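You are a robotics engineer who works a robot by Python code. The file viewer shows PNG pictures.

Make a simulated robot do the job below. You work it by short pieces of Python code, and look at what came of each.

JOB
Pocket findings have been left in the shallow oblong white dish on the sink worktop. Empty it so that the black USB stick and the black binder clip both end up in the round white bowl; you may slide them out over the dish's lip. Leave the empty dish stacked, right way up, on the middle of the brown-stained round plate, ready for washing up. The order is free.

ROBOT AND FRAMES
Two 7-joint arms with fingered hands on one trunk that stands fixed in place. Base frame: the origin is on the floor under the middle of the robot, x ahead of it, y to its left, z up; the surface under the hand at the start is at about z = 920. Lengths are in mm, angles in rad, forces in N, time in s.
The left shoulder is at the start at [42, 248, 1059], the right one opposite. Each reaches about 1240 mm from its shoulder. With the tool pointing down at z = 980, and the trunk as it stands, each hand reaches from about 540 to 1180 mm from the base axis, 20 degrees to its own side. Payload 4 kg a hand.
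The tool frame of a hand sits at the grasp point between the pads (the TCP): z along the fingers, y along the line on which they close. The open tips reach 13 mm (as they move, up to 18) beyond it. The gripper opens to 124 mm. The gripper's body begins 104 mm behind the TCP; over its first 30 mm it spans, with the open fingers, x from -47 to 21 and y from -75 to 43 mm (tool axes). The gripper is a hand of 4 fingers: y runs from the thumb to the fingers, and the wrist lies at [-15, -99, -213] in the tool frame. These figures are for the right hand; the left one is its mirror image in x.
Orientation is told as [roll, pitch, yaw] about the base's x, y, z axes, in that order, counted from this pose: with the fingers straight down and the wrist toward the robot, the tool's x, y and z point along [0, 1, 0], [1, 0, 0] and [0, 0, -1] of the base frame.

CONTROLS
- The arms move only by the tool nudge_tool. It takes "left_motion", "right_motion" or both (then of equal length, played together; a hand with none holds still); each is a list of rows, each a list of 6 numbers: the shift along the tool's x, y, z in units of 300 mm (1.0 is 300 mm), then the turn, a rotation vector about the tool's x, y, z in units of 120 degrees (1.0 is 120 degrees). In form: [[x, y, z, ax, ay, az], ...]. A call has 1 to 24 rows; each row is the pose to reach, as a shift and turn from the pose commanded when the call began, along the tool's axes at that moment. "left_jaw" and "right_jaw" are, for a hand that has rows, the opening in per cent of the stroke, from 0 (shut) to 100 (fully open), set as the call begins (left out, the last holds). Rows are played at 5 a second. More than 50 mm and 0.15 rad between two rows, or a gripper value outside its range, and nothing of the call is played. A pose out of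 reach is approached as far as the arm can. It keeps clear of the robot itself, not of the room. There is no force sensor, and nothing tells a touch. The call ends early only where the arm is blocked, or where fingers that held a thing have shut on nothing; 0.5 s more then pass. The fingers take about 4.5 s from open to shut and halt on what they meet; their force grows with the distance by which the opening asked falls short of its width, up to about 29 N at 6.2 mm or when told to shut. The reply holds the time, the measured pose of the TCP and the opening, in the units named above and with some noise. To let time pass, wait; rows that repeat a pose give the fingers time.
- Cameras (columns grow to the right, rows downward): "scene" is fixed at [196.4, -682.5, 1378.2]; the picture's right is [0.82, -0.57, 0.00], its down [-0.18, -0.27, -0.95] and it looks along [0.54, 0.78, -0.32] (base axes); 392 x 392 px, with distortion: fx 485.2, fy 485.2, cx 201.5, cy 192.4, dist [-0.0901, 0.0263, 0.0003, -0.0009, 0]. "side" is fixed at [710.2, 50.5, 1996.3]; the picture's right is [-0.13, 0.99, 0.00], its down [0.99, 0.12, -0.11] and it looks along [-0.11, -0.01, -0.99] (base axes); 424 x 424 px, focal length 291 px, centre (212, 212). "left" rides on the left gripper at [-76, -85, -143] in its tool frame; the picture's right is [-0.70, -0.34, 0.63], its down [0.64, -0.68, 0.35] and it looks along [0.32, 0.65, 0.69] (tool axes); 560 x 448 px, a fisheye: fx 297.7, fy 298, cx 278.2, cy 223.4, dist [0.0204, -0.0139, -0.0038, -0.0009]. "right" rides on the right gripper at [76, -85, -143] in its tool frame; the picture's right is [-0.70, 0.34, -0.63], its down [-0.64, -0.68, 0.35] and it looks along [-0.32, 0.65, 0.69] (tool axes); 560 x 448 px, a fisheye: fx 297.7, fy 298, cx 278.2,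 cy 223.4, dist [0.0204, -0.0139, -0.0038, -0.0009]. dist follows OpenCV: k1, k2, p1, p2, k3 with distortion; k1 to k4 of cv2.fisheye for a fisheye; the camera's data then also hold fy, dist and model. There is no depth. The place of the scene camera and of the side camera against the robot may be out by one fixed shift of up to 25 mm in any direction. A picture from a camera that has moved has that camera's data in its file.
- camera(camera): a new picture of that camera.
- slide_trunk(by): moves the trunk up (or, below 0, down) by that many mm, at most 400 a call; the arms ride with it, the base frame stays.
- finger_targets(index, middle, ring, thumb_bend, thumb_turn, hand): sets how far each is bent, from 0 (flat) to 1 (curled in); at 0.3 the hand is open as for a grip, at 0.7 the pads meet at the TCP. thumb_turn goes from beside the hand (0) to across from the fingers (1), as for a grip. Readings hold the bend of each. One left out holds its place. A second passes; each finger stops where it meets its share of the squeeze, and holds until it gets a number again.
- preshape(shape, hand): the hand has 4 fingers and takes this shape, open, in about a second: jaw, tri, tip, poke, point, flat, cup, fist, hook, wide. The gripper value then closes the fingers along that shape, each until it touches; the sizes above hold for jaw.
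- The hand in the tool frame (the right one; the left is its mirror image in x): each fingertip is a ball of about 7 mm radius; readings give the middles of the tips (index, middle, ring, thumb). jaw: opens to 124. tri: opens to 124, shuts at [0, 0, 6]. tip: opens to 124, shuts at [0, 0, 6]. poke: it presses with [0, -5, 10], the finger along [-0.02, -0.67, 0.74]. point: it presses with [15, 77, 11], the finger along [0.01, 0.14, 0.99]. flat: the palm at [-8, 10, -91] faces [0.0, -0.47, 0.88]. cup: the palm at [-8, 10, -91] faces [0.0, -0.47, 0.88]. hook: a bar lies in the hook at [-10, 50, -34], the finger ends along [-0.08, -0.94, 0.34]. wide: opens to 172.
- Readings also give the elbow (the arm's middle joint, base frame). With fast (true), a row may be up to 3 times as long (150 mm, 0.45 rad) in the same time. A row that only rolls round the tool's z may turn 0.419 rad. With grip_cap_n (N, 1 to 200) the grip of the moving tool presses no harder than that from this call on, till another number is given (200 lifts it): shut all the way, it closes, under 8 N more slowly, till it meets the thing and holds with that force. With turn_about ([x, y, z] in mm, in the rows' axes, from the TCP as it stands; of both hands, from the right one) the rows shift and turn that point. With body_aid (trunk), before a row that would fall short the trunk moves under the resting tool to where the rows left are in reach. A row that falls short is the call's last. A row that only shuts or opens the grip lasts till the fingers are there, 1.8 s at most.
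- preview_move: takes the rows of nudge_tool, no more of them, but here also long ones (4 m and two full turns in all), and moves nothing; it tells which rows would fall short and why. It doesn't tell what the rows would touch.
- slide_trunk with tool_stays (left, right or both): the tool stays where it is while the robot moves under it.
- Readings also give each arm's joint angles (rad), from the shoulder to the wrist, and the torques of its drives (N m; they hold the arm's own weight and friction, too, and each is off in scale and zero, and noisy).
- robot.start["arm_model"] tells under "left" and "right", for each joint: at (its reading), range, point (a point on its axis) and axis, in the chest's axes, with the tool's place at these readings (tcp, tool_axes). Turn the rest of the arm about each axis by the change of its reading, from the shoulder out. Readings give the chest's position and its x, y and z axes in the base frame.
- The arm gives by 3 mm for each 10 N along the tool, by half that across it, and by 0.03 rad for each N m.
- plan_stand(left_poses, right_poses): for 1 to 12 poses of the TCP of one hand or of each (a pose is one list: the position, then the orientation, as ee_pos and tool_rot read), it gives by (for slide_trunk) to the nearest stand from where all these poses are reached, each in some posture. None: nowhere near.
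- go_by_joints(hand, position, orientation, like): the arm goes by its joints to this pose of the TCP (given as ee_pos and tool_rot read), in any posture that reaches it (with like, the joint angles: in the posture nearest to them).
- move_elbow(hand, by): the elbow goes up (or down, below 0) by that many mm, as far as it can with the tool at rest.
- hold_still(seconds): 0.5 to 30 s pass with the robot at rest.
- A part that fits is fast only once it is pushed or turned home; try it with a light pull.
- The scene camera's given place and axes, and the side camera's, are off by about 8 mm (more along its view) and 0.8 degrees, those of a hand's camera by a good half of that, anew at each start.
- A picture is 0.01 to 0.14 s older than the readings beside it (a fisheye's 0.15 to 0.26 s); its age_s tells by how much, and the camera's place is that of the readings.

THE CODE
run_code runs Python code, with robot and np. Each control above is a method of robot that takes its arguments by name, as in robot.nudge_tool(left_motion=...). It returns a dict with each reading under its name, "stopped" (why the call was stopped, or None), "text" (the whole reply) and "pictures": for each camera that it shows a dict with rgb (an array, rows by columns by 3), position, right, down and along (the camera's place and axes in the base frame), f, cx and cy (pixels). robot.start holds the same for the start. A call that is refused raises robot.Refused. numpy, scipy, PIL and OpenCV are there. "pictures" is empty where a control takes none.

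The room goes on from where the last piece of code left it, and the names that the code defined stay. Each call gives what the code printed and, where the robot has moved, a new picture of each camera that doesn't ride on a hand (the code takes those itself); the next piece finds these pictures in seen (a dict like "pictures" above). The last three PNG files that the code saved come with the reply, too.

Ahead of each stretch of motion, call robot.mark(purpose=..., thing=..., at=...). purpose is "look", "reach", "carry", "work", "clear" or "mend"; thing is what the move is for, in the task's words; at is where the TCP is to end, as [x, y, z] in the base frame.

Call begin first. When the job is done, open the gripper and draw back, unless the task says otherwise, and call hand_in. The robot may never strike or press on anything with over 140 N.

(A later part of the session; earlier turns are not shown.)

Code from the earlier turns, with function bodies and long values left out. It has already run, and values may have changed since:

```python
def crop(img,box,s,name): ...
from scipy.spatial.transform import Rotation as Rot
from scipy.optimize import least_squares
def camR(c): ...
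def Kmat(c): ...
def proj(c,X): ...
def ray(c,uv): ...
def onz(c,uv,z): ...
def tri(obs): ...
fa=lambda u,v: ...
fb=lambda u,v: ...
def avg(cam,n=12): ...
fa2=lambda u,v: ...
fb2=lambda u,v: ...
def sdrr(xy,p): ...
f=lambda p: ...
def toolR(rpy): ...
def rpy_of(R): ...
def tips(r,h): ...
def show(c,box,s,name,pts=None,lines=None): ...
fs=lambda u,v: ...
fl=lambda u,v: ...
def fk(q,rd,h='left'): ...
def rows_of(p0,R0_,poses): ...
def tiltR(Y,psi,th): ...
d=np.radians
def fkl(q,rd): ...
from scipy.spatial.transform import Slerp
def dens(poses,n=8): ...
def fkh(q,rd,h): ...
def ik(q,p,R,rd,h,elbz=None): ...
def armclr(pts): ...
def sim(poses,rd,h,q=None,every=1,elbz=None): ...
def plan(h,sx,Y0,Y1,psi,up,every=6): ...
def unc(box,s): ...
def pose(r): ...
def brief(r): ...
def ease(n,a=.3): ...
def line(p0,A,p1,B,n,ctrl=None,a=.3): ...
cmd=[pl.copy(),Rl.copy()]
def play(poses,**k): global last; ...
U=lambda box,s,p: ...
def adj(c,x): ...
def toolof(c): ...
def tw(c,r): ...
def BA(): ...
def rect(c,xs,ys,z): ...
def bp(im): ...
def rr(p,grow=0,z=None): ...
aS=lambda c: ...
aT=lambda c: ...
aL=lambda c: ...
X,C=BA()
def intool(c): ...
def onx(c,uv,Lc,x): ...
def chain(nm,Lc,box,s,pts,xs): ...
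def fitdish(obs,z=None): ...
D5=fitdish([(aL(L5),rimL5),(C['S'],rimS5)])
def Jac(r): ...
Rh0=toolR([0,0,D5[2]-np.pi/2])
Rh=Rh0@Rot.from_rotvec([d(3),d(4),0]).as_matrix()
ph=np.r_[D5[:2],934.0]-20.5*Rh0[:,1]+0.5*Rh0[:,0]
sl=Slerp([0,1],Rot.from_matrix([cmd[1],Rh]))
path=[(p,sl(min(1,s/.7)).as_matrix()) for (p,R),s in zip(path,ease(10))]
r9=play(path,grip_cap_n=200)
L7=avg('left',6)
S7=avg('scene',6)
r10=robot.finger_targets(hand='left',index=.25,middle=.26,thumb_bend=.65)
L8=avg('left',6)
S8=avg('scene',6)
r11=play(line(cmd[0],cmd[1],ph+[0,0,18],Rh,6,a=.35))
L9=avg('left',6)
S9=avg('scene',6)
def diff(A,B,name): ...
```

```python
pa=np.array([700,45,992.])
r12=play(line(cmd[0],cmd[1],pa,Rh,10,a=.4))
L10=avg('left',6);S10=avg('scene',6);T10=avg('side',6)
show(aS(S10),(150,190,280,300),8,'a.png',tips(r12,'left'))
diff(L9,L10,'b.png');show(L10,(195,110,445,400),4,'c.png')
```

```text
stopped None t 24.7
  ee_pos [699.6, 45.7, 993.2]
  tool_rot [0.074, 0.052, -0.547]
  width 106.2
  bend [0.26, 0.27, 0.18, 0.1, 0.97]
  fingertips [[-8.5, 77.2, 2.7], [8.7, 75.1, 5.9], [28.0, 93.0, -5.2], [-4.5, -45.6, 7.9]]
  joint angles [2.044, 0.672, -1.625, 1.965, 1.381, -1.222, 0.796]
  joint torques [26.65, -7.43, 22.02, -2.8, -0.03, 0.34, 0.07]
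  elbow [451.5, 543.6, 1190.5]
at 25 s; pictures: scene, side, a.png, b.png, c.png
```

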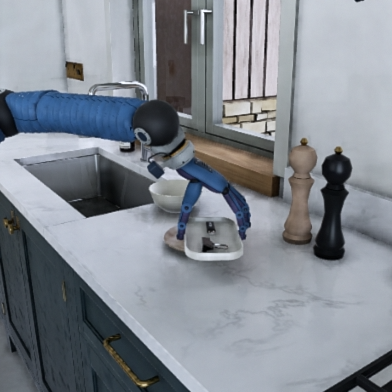

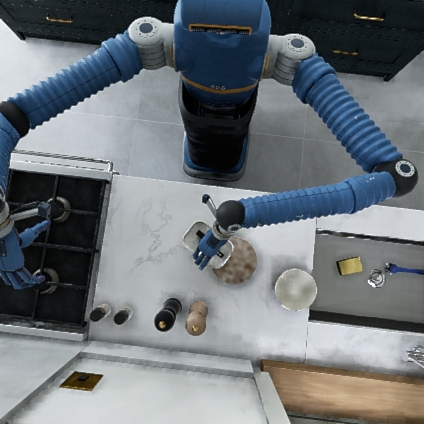

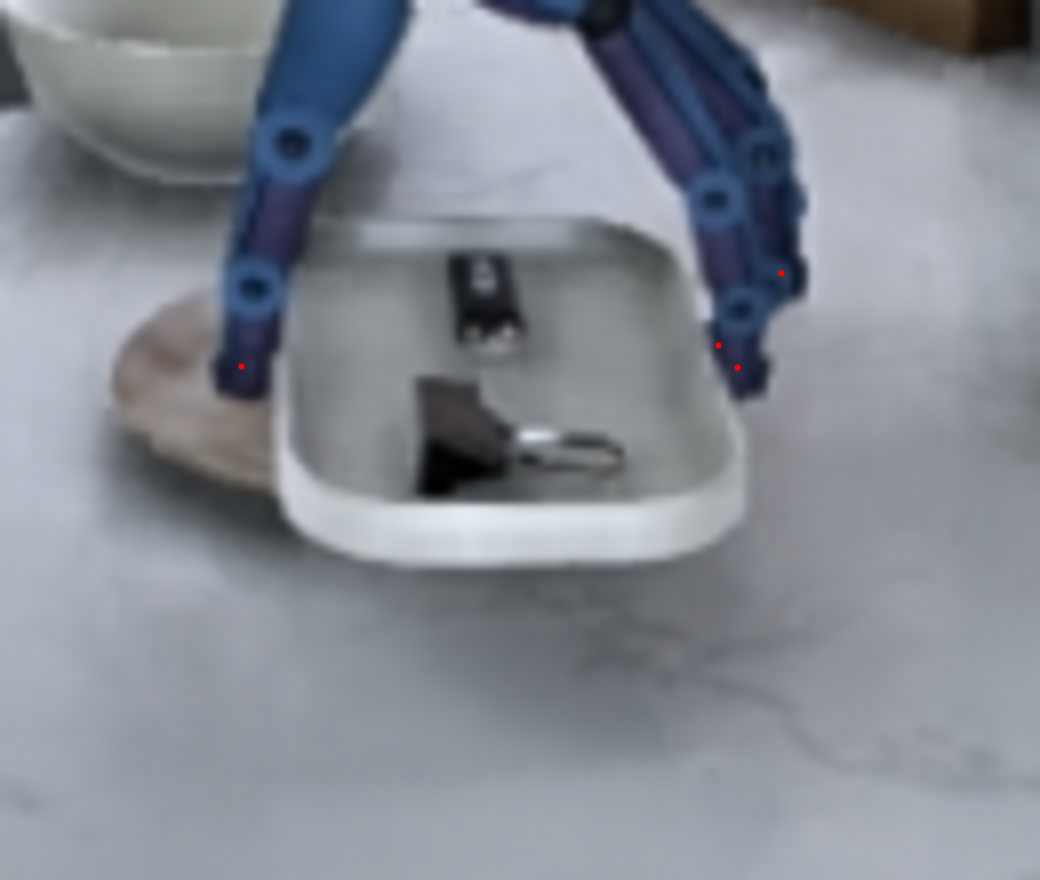

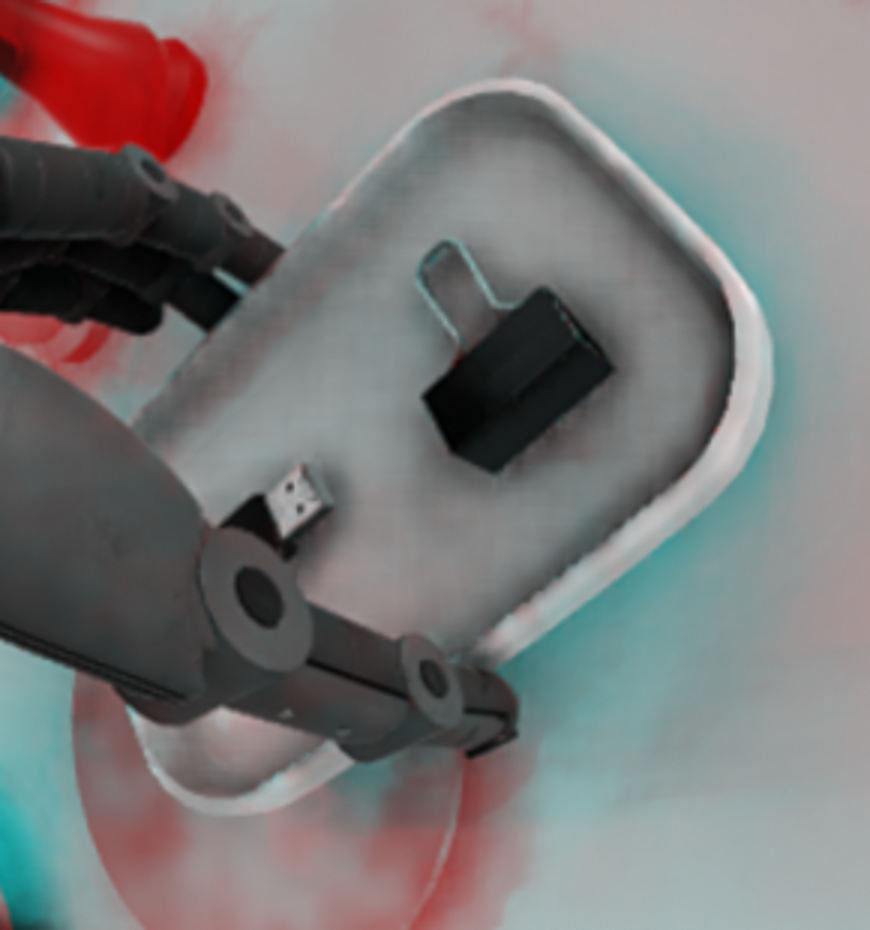

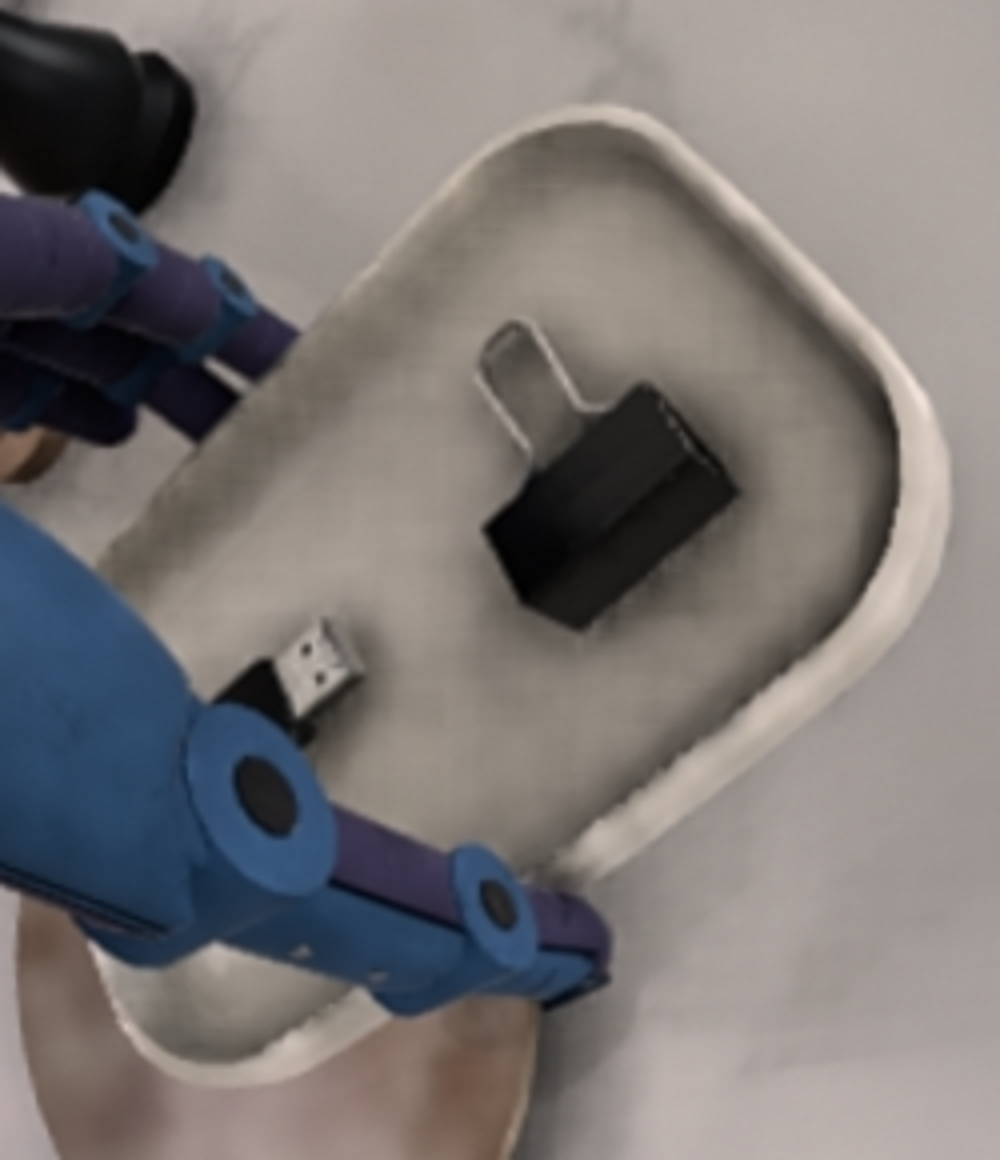

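```python
rimL10=unc((195,110),4)([(100,562),(200,452),(300,342),(400,248),(480,162),(540,125),(600,113),(660,135),(740,213),(820,292),(885,358),(910,430),(903,510),(868,600),(800,665),(700,755),(600,835),(300,1045),(230,1072),(170,1065),(125,1020),(97,955)])
rimS10=unc((150,190),8)([(380,220),(480,220),(590,220),(660,242),(695,295),(718,365),(735,430),(715,480),(650,503),(520,505),(400,504),(320,488),(285,440),(284,370),(288,310)])
def fit6(obs,Lc,x0):
    p,R=toolof(Lc)
    def f(x):
        Rd=R@Rot.from_rotvec(x[3:]).as_matrix();pd=p+R@x[:3];o=[]
        for c,u in obs:
            oo=(c['position']-pd)@Rd;dd=ray(c,u)@Rd;q=oo-dd*(oo[2]/dd[:,2])[:,None];o.append(sdrr(q[:,:2],np.r_[0,0,0,X[35:38]]))
        return np.concatenate(o)
    s=least_squares(f,x0);print(s.x[:3],np.degrees(s.x[3:]),s.fun.std());return s.x
xd=fit6([(aL(L10),rimL10),(C['S'],rimS10)],L10,np.r_[0,16,0,d(-3),d(-4),0])
pdt=xd[:3];Rdt=Rot.from_rotvec(xd[3:]).as_matrix()
def tool_from_dish(pd,Rd): R=Rd@Rdt.T;return pd-R@pdt,R
bc=X[24:26];bz=X[26];br=X[27];pc_=X[28:30]
rim0=rr(np.r_[0,0,0,X[35:38],0],2.5)
dishpts=np.vstack([rim0,rim0+[0,0,8],rim0+[0,0,16]]+[rim0*k+[0,0,16] for k in (.2,.4,.6,.8)])@Rdt.T+pdt
def caps(a,b,r,n=6): return [np.r_[x,r] for x in np.linspace(a,b,n)]
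hand=np.array(caps([-8,77,3],[-9,76,-19],8)+caps([-9,76,-19],[-9,67,-50],10)+caps([-9,67,-50],[-12,35,-92],13)+caps([9,75,6],[9,74,-52],10)+caps([28,93,-5],[30,70,-55],10)+caps([-10,35,-92],[-8,-40,-140],16)+caps([-4,-45,8],[-2,-36,-58],12)+caps([-2,-36,-58],[0,-18,-120],20)+caps([15,-55,-160],[15,-99,-213],50)+caps([-76,-85,-143],[-82,-97,-156],20))
body=np.vstack([np.c_[dishpts,np.zeros(len(dishpts))],hand])
def clear(p,R):
    W=p+body[:,:3]@R.T;r=body[:,3];rho=np.linalg.norm(W[:,:2]-bc,axis=1)
    db=np.where((rho>br)&(W[:,2]<bz),rho-br,np.hypot(rho-br,W[:,2]-bz))-r
    rp=np.linalg.norm(W[:,:2]-pc_,axis=1);dp=np.hypot(np.maximum(rp-85,0),W[:,2]-938)-r
    n=len(dishpts)
    return np.round([db[:n].min(),db[n:].min(),dp.min(),(W[:,2]-r).min()-920])
psi=np.pi-d(30);lipd=np.array([-84,30,0.])
def pour(th):
    Y=np.interp(th,[0,20,130],[-31,-33,-58]);Rd=tiltR(d(Y),psi,d(th));g=d(Y)+np.pi/2-psi
    back=np.interp(th,[0,20,60,90,130],[5,22,22,16,16]);z=np.interp(th,[0,20,45,70,90,110,130],[1016,1004,990,982,984,994,1010])
    L=np.r_[bc-back*np.array([np.cos(g),np.sin(g)]),z]
    return tool_from_dish(L-Rd@lipd,Rd)
q=r12['left_joint angles']
for p,R in dens([tuple(cmd),pour(0)]): q,e,pts=ik(q,p,R,r12,'left')
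for th in range(0,140,10):
    p,R=pour(th);q,e,pts=ik(q,p,R,r12,'left');print(th,np.round(p),clear(p,R),q,round(e,3),np.round(pts[3]),round(armclr(pts)))
print(robot.preview_move(left_motion=rows_of(cmd[0],cmd[1],[pour(t) for t in range(0,140,10)]))['text'])
```

```text
[-3.48 17.28  2.45] [-1.97 -3.02 -0.04] 1.1655097266986367
0 [ 834.  457. 1019.] [ 24.  32. 164.  80.] [ 1.99  1.06 -1.58  1.5   1.7  -1.19 -0.11] 0.0 [ 316.  683. 1131.] 250
10 [ 837.  463. 1030.] [ 23.  37. 172.  74.] [ 2.04  1.03 -1.62  1.52  1.57 -1.26 -0.12] 0.0 [ 327.  672. 1148.] 264
20 [ 839.  466. 1041.] [ 21.  43. 180.  68.] [ 2.08  0.99 -1.66  1.54  1.46 -1.33 -0.13] 0.0 [ 338.  661. 1163.] 275
30 [ 842.  458. 1051.] [ 21.  44. 179.  63.] [ 2.11  0.95 -1.7   1.57  1.34 -1.38 -0.15] 0.0 [ 351.  648. 1178.] 284
40 [ 845.  447. 1059.] [ 20.  45. 177.  59.] [ 2.14  0.91 -1.75  1.61  1.23 -1.42 -0.17] 0.0 [ 363.  634. 1190.] 291
50 [ 847.  434. 1066.] [ 19.  46. 176.  56.] [ 2.16  0.87 -1.8   1.66  1.11 -1.47 -0.18] 0.0 [ 374.  620. 1202.] 296
60 [ 847.  419. 1073.] [ 20.  47. 175.  55.] [ 2.18  0.83 -1.85  1.71  0.98 -1.51 -0.19] 0.0 [ 384.  607. 1212.] 298
70 [ 845.  401. 1076.] [ 22.  48. 157.  54.] [ 2.19  0.79 -1.91  1.77  0.86 -1.55 -0.2 ] 0.0 [ 395.  593. 1221.] 283
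80 [ 842.  382. 1081.] [ 27.  51. 134.  57.] [ 2.2   0.76 -1.97  1.82  0.72 -1.6  -0.2 ] 0.0 [ 404.  578. 1229.] 253
90 [ 837.  364. 1083.] [ 31.  50. 111.  61.] [ 2.21  0.72 -2.04  1.87  0.59 -1.64 -0.21] 0.0 [ 414.  564. 1235.] 217
100 [ 831.  347. 1086.] [36. 45. 94. 66.] [ 2.22  0.68 -2.12  1.92  0.45 -1.69 -0.22] 0.0 [ 422.  551. 1241.] 180
110 [ 824.  332. 1086.] [41. 38. 70. 63.] [ 2.23  0.65 -2.2   1.95  0.3  -1.74 -0.23] 0.0 [ 430.  537. 1246.] 139
120 [ 817.  318. 1086.] [48. 31. 35. 41.] [ 2.24  0.61 -2.29  1.98  0.15 -1.78 -0.25] 0.0 [ 438.  524. 1250.] 100
130 [ 809.  307. 1084.] [54. 23.  3. 12.] [ 2.24  0.58 -2.39  1.99  0.   -1.83 -0.26] 0.0 [ 445.  510. 1254.] 60
every row is in reach
left fingertips at the last pose, as now bent (base frame): [[879.0, 309.0, 1055.0], [882.0, 297.0, 1069.0], [896.0, 274.0, 1067.0], [768.0, 320.0, 1105.0]]
at 25 s; pictures: scene, side
```

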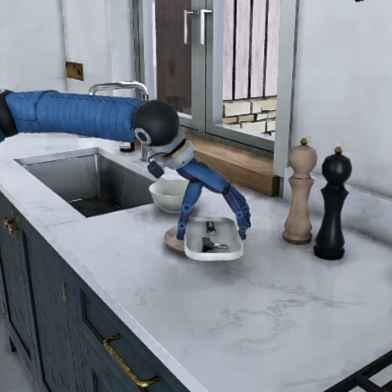

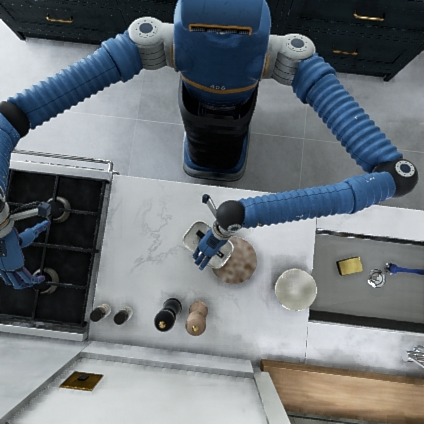

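```python
p0_,R0_=pour(0)
car=line(cmd[0],cmd[1],p0_,R0_,14,ctrl=[[735,165,1035],[795,340,1028]],a=.28)
ths=np.r_[np.zeros(10),.5,2,5,9,13.5,18,22.5,27,31,35,39,43,46.5,49]
path=[]
for i,th in enumerate(ths):
    p,R=pour(th);pc2,Rc2=car[min(i,13)];path.append((p+pc2-p0_,R@R0_.T@Rc2))
cl=np.array([clear(p,R) for p,R in path]);stp=np.linalg.norm(np.diff([cmd[0]]+[p for p,R in path],axis=0),axis=1);print(cl.min(0),stp)
assert cl.min()>15 and stp.max()<50
robot.mark(purpose='work',thing='slide the USB stick and binder clip from the dish into the round white bowl',at=[float(v) for v in pour(115)[0]])
r13=play(path)
L11=avg('left',4);S11=avg('scene',4);T11=avg('side',4)
show(aS(S11),(100,90,260,260),6,'a.png');show(L11,(0,0,560,448),2,'b.png');show(T11,(250,220,390,350),7,'c.png')
```

```text
[19. 28. 36. 52.] [ 5.04 15.34 26.29 38.14 44.3  45.42 45.95 45.84 45.07 43.61 37.47 26.3
 16.75  8.24  5.37  5.02  5.03  6.02  5.44  5.53  5.63  5.74  5.28  3.98]
stopped None t 30.0
  ee_pos [844.5, 438.4, 1066.7]
  tool_rot [0.848, 0.407, -0.502]
  width 106.2
  bend [0.26, 0.27, 0.18, 0.1, 0.97]
  fingertips [[-8.5, 77.2, 2.7], [8.7, 75.1, 5.9], [28.0, 93.0, -5.2], [-2.9, -43.6, 8.2]]
  joint angles [2.161, 0.883, -1.798, 1.67, 1.11, -1.454, -0.173]
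  joint torques [26.65, -15.12, 22.46, -2.88, -0.51, -0.14, -0.01]
  elbow [370.1, 627.1, 1203.7]
at 30 s; pictures: scene, side, a.png, b.png, c.png
```

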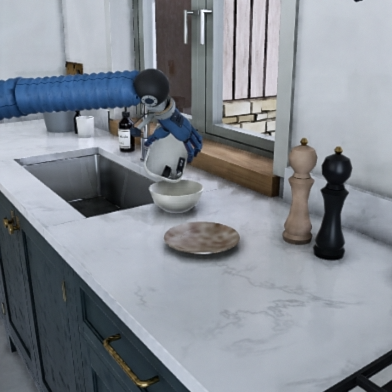

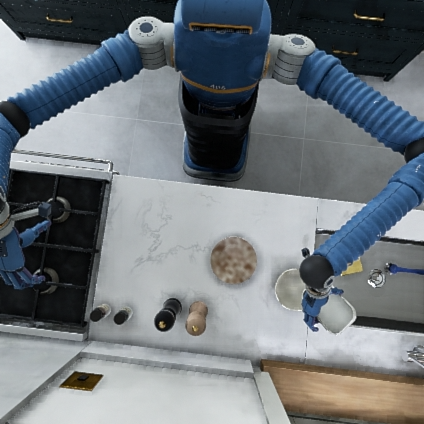

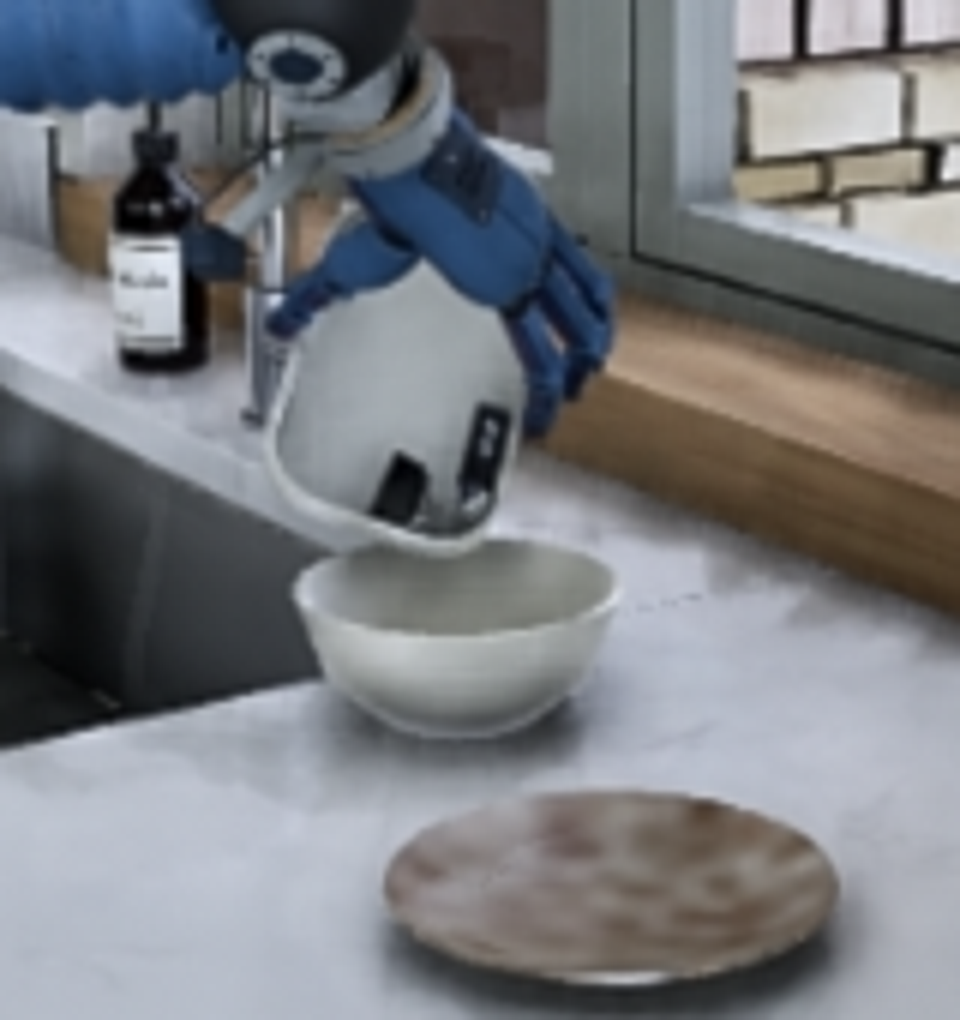

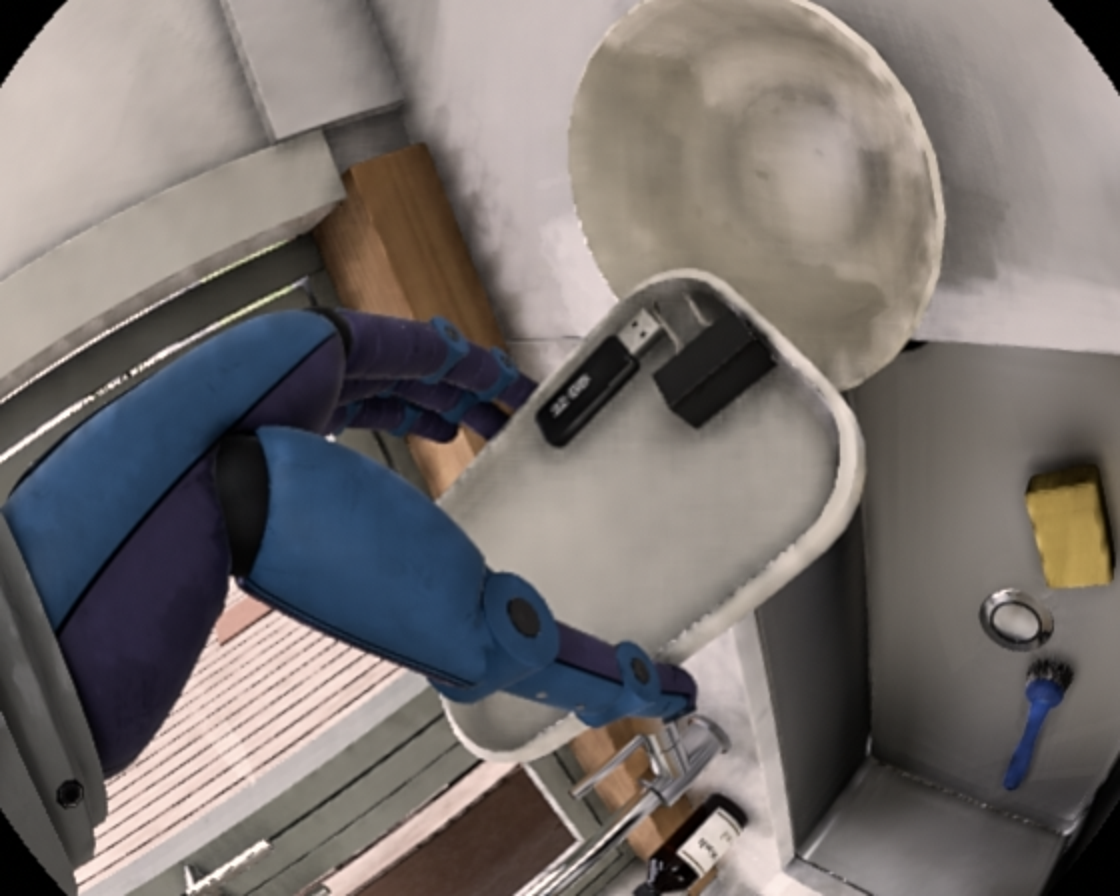

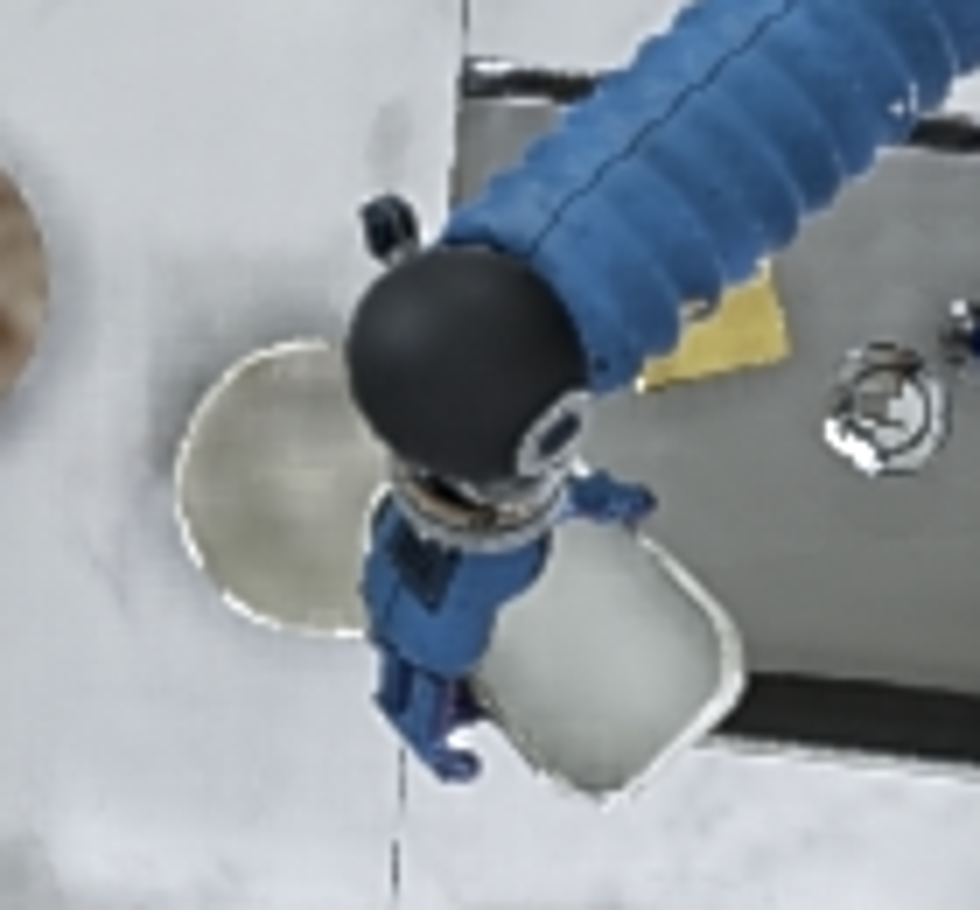

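```python
diff(L10,L11,'a.png');show(L11,(195,110,445,400),4,'b.png');show(S11,(135,125,205,195),14,'c.png')
p,R=toolof(L11);Rd=R@Rdt;pd=p+R@pdt
def ondish(c,u,z):
    oo=(c['position']-pd)@Rd;dd=ray(c,u)@Rd;return oo+dd*((z-oo[2])/dd[:,2])[:,None]
q_=ondish(aL(L11),unc((0,0),2)([(548,430),(650,318),(715,362)]),5);print(q_,pd+q_@Rd.T-np.r_[bc,bz])
```

```text
[[ -4.22  41.72   5.  ]
 [-59.26  44.53   5.  ]
 [-65.98  11.26   5.  ]] [[58.93 61.66 59.62]
 [28.93 34.21 22.42]
 [-1.63 46.56 30.52]]
at 30 s; pictures: a.png, b.png, c.png
```

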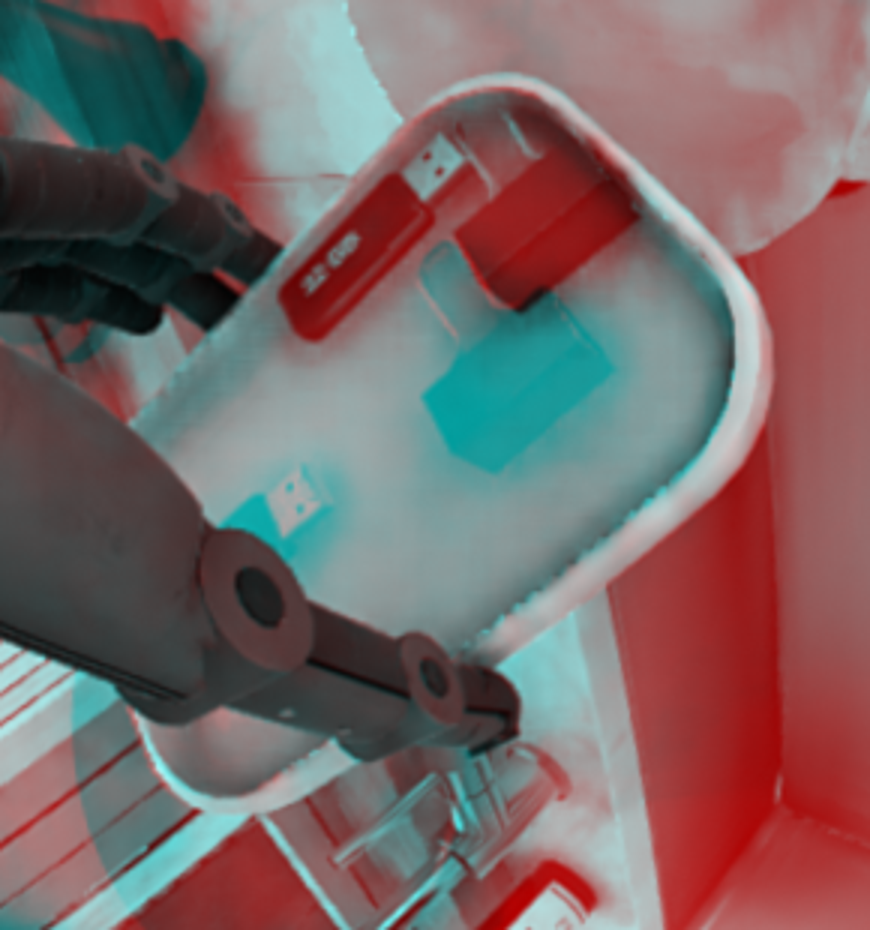

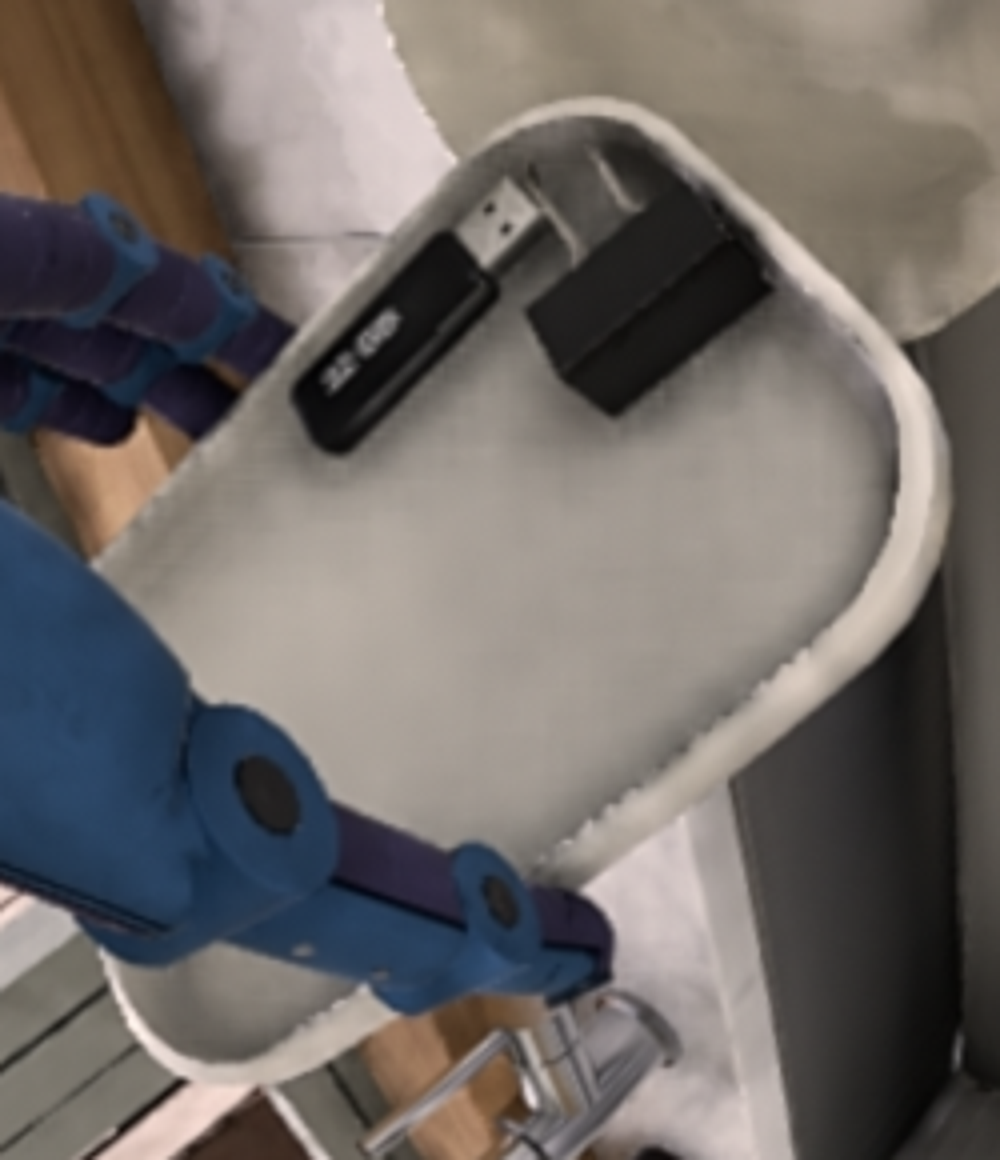

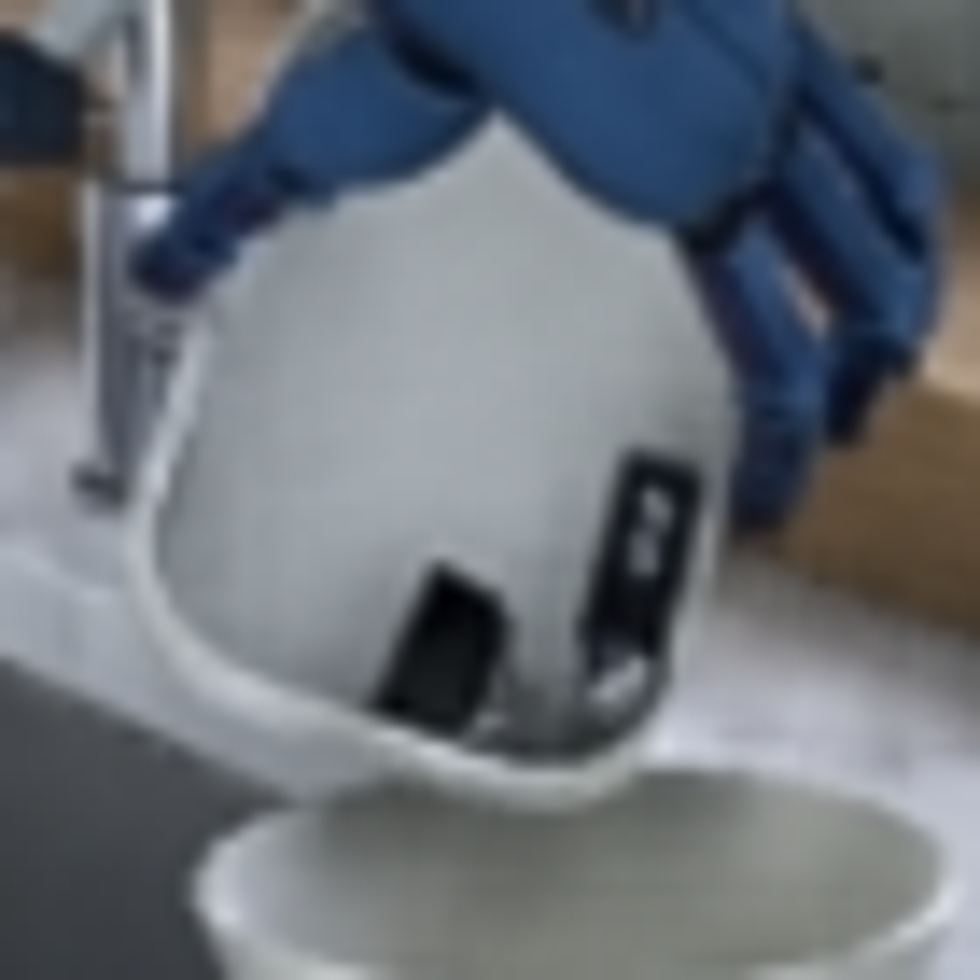

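```python
def pour2(th):
    Y=np.interp(th,[0,20,130],[-31,-33,-58]);ps=np.pi-d(np.interp(th,[49,80],[30,27]));Rd=tiltR(d(Y),ps,d(th));g=d(Y)+np.pi/2-ps
    back=np.interp(th,[49,60,90,130],[22,20,15,15]);z=np.interp(th,[49,75,95,105,115,130],[988.7,983,981,987,998,1025])
    lat=np.interp(th,[49,78],[0,-19])
    L=np.r_[bc-back*np.array([np.cos(g),np.sin(g)])+lat*np.array([-np.sin(g),np.cos(g)]),z]
    return tool_from_dish(L-Rd@lipd,Rd)
ths=np.r_[52,57,63,69,75,80,84,87.5,91,94,97,100,103,106,109,112,114]
path=[pour2(t) for t in ths]
for t,(p,R) in zip(ths,path):
    W=p+R@pdt+q_@(R@Rdt).T-np.r_[bc,bz];print(t,clear(p,R),np.round(W).tolist())
assert min(clear(p,R).min() for p,R in path)>=12
r14=play(path)
L12=avg('left',4);S12=avg('scene',4);T12=avg('side',4)
show(aS(S12),(60,90,260,280),5,'a.png');show(L12,(0,0,560,448),2,'b.png');show(T12,(210,210,350,340),7,'c.png')
```

```text
52.0 [ 21.  46. 175.  56.] [[59.0, 55.0, 59.0], [29.0, 29.0, 20.0], [-2.0, 42.0, 28.0]]
57.0 [ 21.  47. 174.  56.] [[56.0, 49.0, 61.0], [26.0, 28.0, 20.0], [-4.0, 40.0, 29.0]]
63.0 [ 21.  49. 172.  56.] [[51.0, 42.0, 64.0], [22.0, 26.0, 20.0], [-8.0, 38.0, 29.0]]
69.0 [ 21.  52. 162.  56.] [[46.0, 35.0, 67.0], [19.0, 24.0, 20.0], [-11.0, 37.0, 29.0]]
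75.0 [ 20.  54. 148.  57.] [[41.0, 28.0, 68.0], [15.0, 23.0, 20.0], [-15.0, 35.0, 29.0]]
80.0 [ 21.  57. 138.  57.] [[37.0, 22.0, 70.0], [13.0, 21.0, 20.0], [-17.0, 34.0, 29.0]]
84.0 [ 22.  58. 129.  58.] [[36.0, 16.0, 70.0], [13.0, 19.0, 20.0], [-18.0, 32.0, 30.0]]
87.5 [ 23.  57. 121.  59.] [[34.0, 12.0, 71.0], [12.0, 18.0, 20.0], [-18.0, 30.0, 30.0]]
91.0 [ 24.  53. 114.  59.] [[33.0, 7.0, 71.0], [12.0, 16.0, 20.0], [-18.0, 28.0, 30.0]]
94.0 [ 24.  49. 108.  59.] [[31.0, 3.0, 71.0], [12.0, 15.0, 20.0], [-18.0, 28.0, 29.0]]
97.0 [ 26.  46. 102.  60.] [[30.0, -0.0, 72.0], [12.0, 15.0, 22.0], [-18.0, 27.0, 31.0]]
100.0 [29. 44. 94. 62.] [[29.0, -4.0, 73.0], [12.0, 14.0, 24.0], [-19.0, 26.0, 33.0]]
103.0 [30. 41. 86. 64.] [[27.0, -7.0, 75.0], [12.0, 13.0, 25.0], [-19.0, 25.0, 34.0]]
106.0 [32. 39. 79. 63.] [[26.0, -10.0, 76.0], [11.0, 12.0, 28.0], [-19.0, 24.0, 37.0]]
109.0 [35. 37. 72. 57.] [[24.0, -14.0, 79.0], [11.0, 11.0, 31.0], [-19.0, 23.0, 40.0]]
112.0 [38. 36. 65. 52.] [[22.0, -17.0, 81.0], [11.0, 10.0, 34.0], [-20.0, 22.0, 43.0]]
114.0 [40. 35. 60. 48.] [[21.0, -19.0, 83.0], [11.0, 9.0, 37.0], [-20.0, 21.0, 45.0]]
stopped None t 34.4
  ee_pos [796.7, 338.6, 1087.9]
  tool_rot [2.102, 0.414, -0.234]
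  width 106.6
  bend [0.26, 0.27, 0.18, 0.1, 0.97]
  fingertips [[-8.5, 77.2, 2.7], [8.7, 75.1, 5.9], [28.7, 92.1, -4.2], [-4.8, -44.6, 8.3]]
  joint angles [2.222, 0.733, -2.203, 2.051, 0.133, -1.737, -0.251]
  joint torques [25.24, -12.25, 19.38, -2.98, -0.99, -1.64, -0.11]
  elbow [412.5, 575.3, 1229.7]
at 34 s; pictures: scene, side, a.png, b.png, c.png
```

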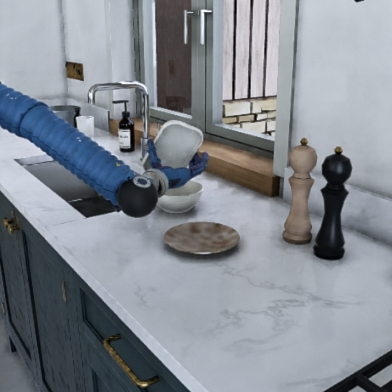

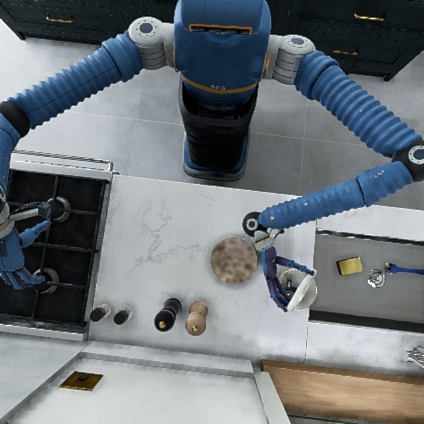

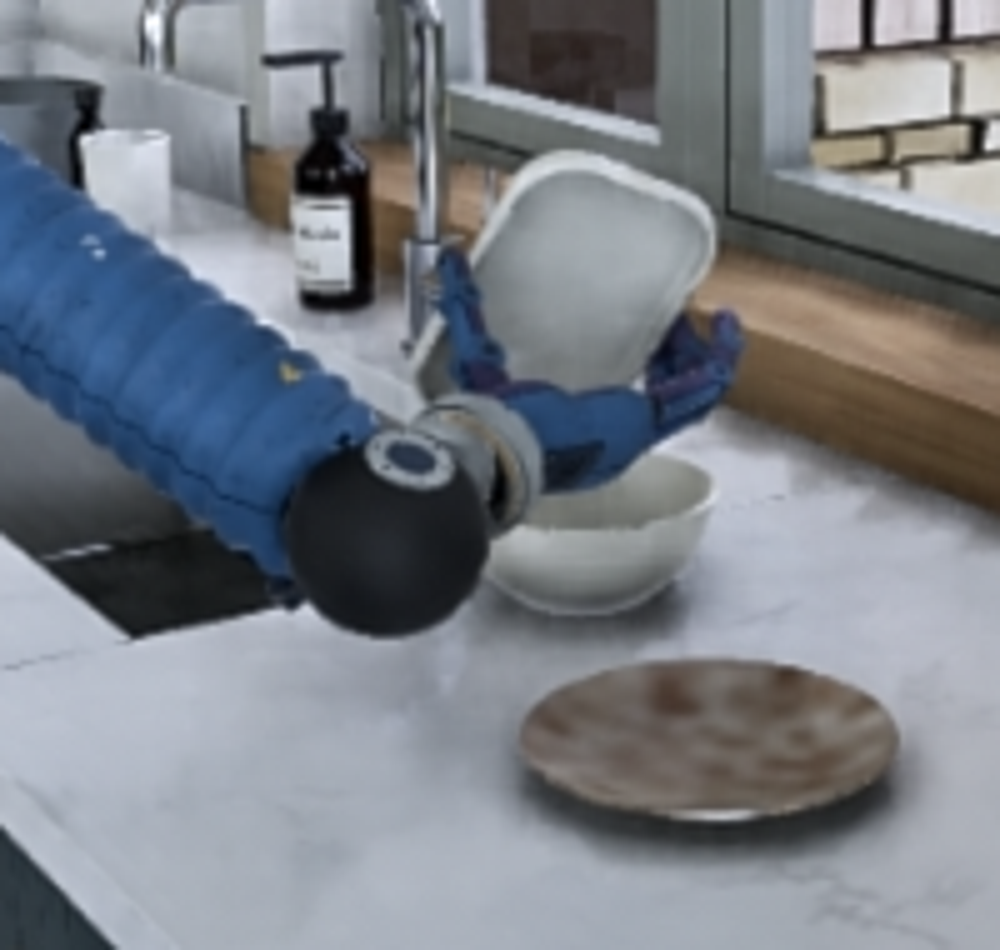

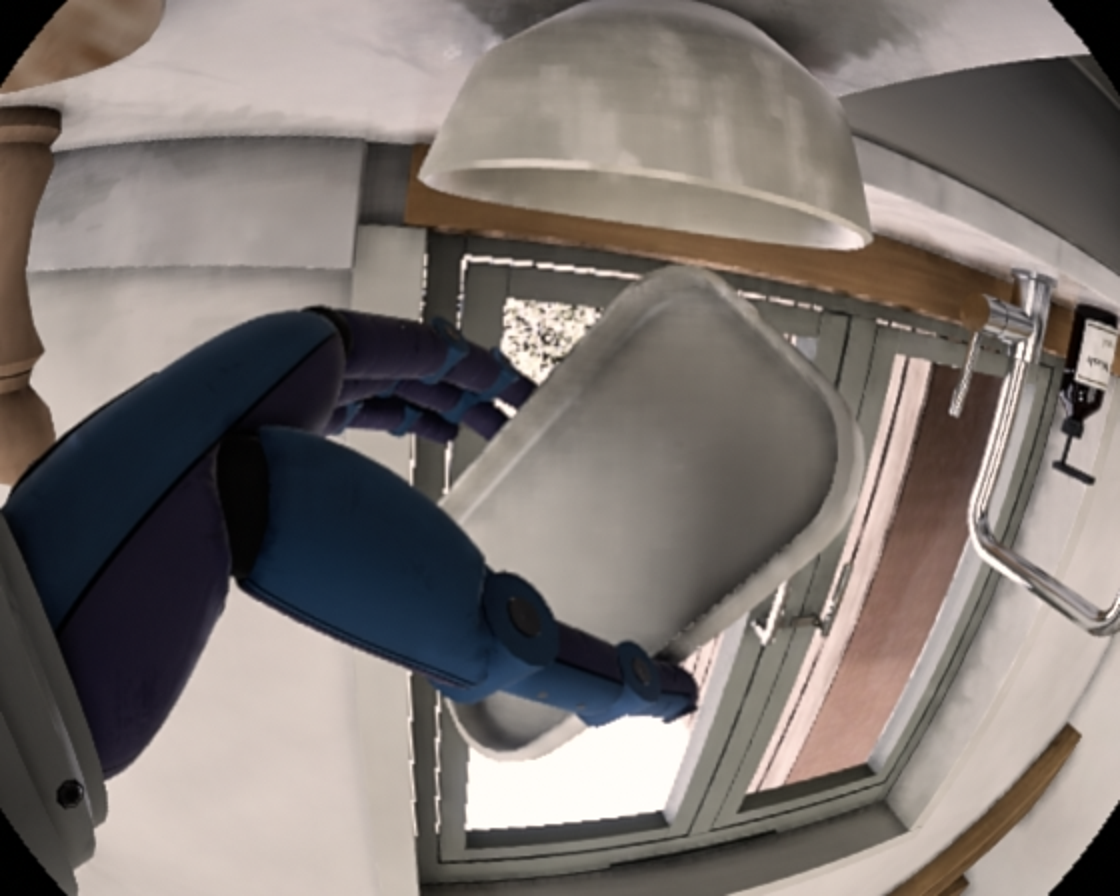

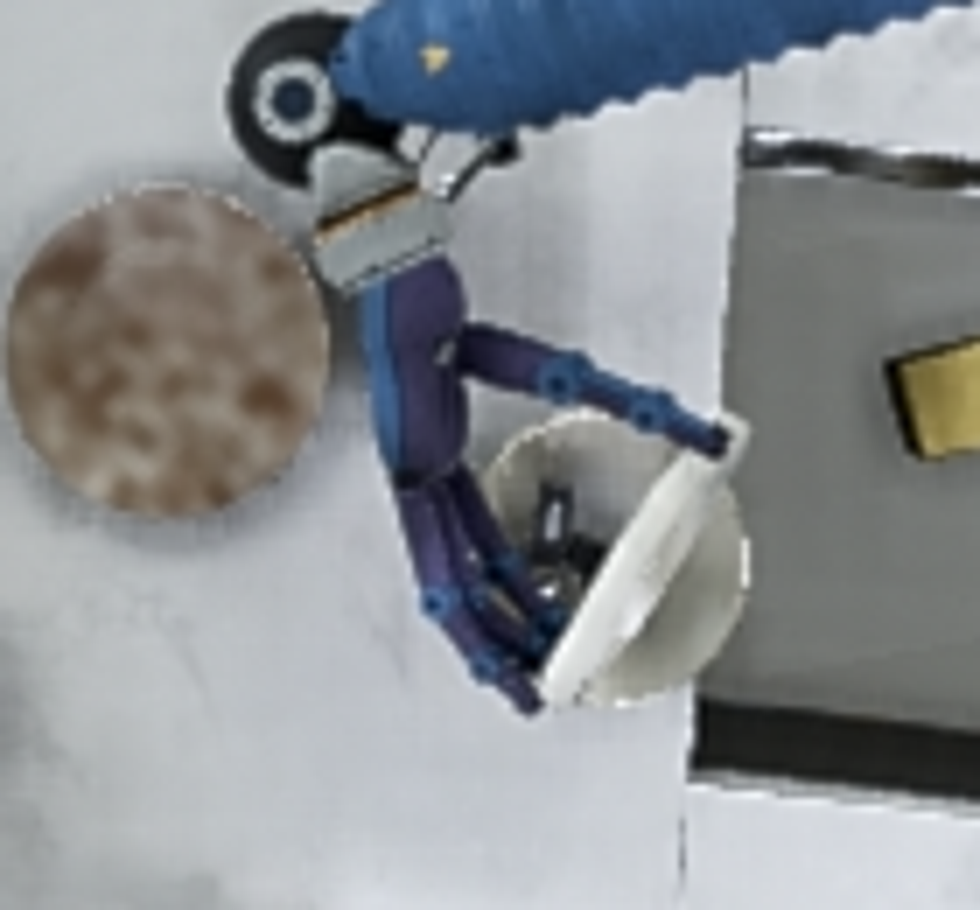

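```python
Rdp=toolR([0,0,d(-35)])
pp,Rp=tool_from_dish(np.r_[pc_,952.5],Rdp)
robot.mark(purpose='carry',thing='empty dish onto the brown-stained round plate',at=[float(v) for v in pp])
n=24
path=line(cmd[0],cmd[1],pp+[0,0,12],Rp,n,ctrl=[[790,290,1110],pp+[0,10,130]],a=.25)
sl=Slerp([0,1],Rot.from_matrix([cmd[1],Rp]));sr=np.r_[ease(21,.2),np.ones(3)]
path=[(p,sl(min(1,s)).as_matrix()) for (p,R),s in zip(path,sr)]
cl=np.array([clear(p,R) for p,R in path]);print(cl.T)
print(max(Rot.from_matrix(a[1].T@b[1]).magnitude() for a,b in zip(path[:-1],path[1:])))
sim(path,r14,'left',every=6)
assert cl[:,:2].min()>20 and cl.min()>8
r15=play(path)
L13=avg('left',6);S13=avg('scene',6);T13=avg('side',6)
def dishline(c,grow=0,z=0):
    p,R=toolof(c);return p+(rr(np.r_[0,0,0,X[35:38],z],grow)@Rdt.T+pdt)@R.T
def circle(c,z,r): t=np.linspace(0,2*np.pi,80);return np.c_[c[0]+r*np.cos(t),c[1]+r*np.sin(t),np.full(80,z)]
ln=[dishline(L13),circle(pc_,X[30],X[31])]
show(aS(S13),(145,175,265,275),9,'a.png',None,ln);show(aL(L13),(175,100,465,420),3,'b.png',None,ln);show(aT(T13),(195,220,330,325),8,'c.png',None,ln)
```

```text
[[ 40.  39.  39.  38.  34.  22.  17.  25.  47.  70.  88. 100. 107. 107.
  100.  86.  72.  64.  63.  66.  68.  70.  70.  70.]
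 [ 37.  41.  47.  55.  65.  70.  74.  78.  85.  93. 102. 110. 115. 116.
  119. 121. 125. 129. 132. 135. 137. 138. 139. 139.]
 [ 62.  69.  81.  93. 103. 106.  87.  72.  62.  55.  56.  56.  57.  57.
   57.  56.  54.  50.  42.  34.  25.  17.  12.  10.]
 [ 50.  55.  65.  72.  72.  72.  72.  72.  72.  73.  74.  74.  75.  75.
   75.  74.  72.  68.  60.  52.  43.  35.  30.  28.]]
0.11953092564150472
[ 791.  307. 1094.] [ 2.18  0.73 -1.93  2.02  0.54 -1.72 -0.12] 0.0 elb [ 417.  569. 1225.] wr [ 620.  139. 1146.] clr 226
[ 768.  227. 1080.] [ 2.09  0.72 -1.6   1.91  1.06 -1.64  0.15] 0.0 elb [ 432.  562. 1202.] wr [ 634.  129. 1261.] clr 287
[ 748.  158. 1019.] [ 1.89  0.8  -1.4   1.88  1.37 -1.37  0.43] 0.0 elb [ 425.  595. 1126.] wr [ 661.  193. 1247.] clr 219
[744. 144. 968.] [ 1.8   0.83 -1.39  1.91  1.37 -1.25  0.49] 0.0 elb [ 419.  606. 1092.] wr [ 666.  204. 1193.] clr 188
Traceback (most recent call last):
  File "code31", line 12, in <module>
    assert cl[:,:2].min()>20 and cl.min()>8
           ^^^^^^^^^^^^^^^^^^^^^^^^^^^^^^^^
AssertionError
at 34 s; pictures: none, as the robot has not moved
```

```python
path=line(cmd[0],cmd[1],pp+[0,0,12],Rp,n,ctrl=[[790,285,1135],pp+[0,10,120]],a=.25)
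path=[(p,sl(min(1,s)).as_matrix()) for (p,R),s in zip(path,sr)]
cl=np.array([clear(p,R) for p,R in path]);print(cl.min(0))
assert cl[:,:2].min()>20 and cl.min()>8
r15=play(path)
L13=avg('left',6);S13=avg('scene',6);T13=avg('side',6)
def dishline(c,grow=0,z=0):
    p,R=toolof(c);return p+(rr(np.r_[0,0,0,X[35:38],z],grow)@Rdt.T+pdt)@R.T
def circle(c,z,r): t=np.linspace(0,2*np.pi,80);return np.c_[c[0]+r*np.cos(t),c[1]+r*np.sin(t),np.full(80,z)]
ln=[dishline(L13),circle(pc_,X[30],X[31])]
show(aS(S13),(145,175,265,275),9,'a.png',None,ln);show(aL(L13),(175,100,465,420),3,'b.png',None,ln);show(aT(T13),(195,220,330,325),8,'c.png',None,ln)
```

```text
[25. 37. 10. 28.]
stopped None t 39.6
  ee_pos [744.2, 144.1, 970.1]
  tool_rot [0.056, 0.035, -0.61]
  width 106.4
  bend [0.26, 0.27, 0.18, 0.1, 0.97]
  fingertips [[-8.5, 77.2, 2.7], [8.7, 75.1, 5.9], [28.7, 92.1, -4.2], [-4.9, -43.9, 8.7]]
  joint angles [1.794, 0.819, -1.384, 1.911, 1.353, -1.257, 0.497]
  joint torques [25.86, -4.51, 22.53, 0.15, 0.11, 0.72, 0.08]
  elbow [423.5, 602.8, 1089.6]
at 40 s; pictures: scene, side, a.png, b.png, c.png
```

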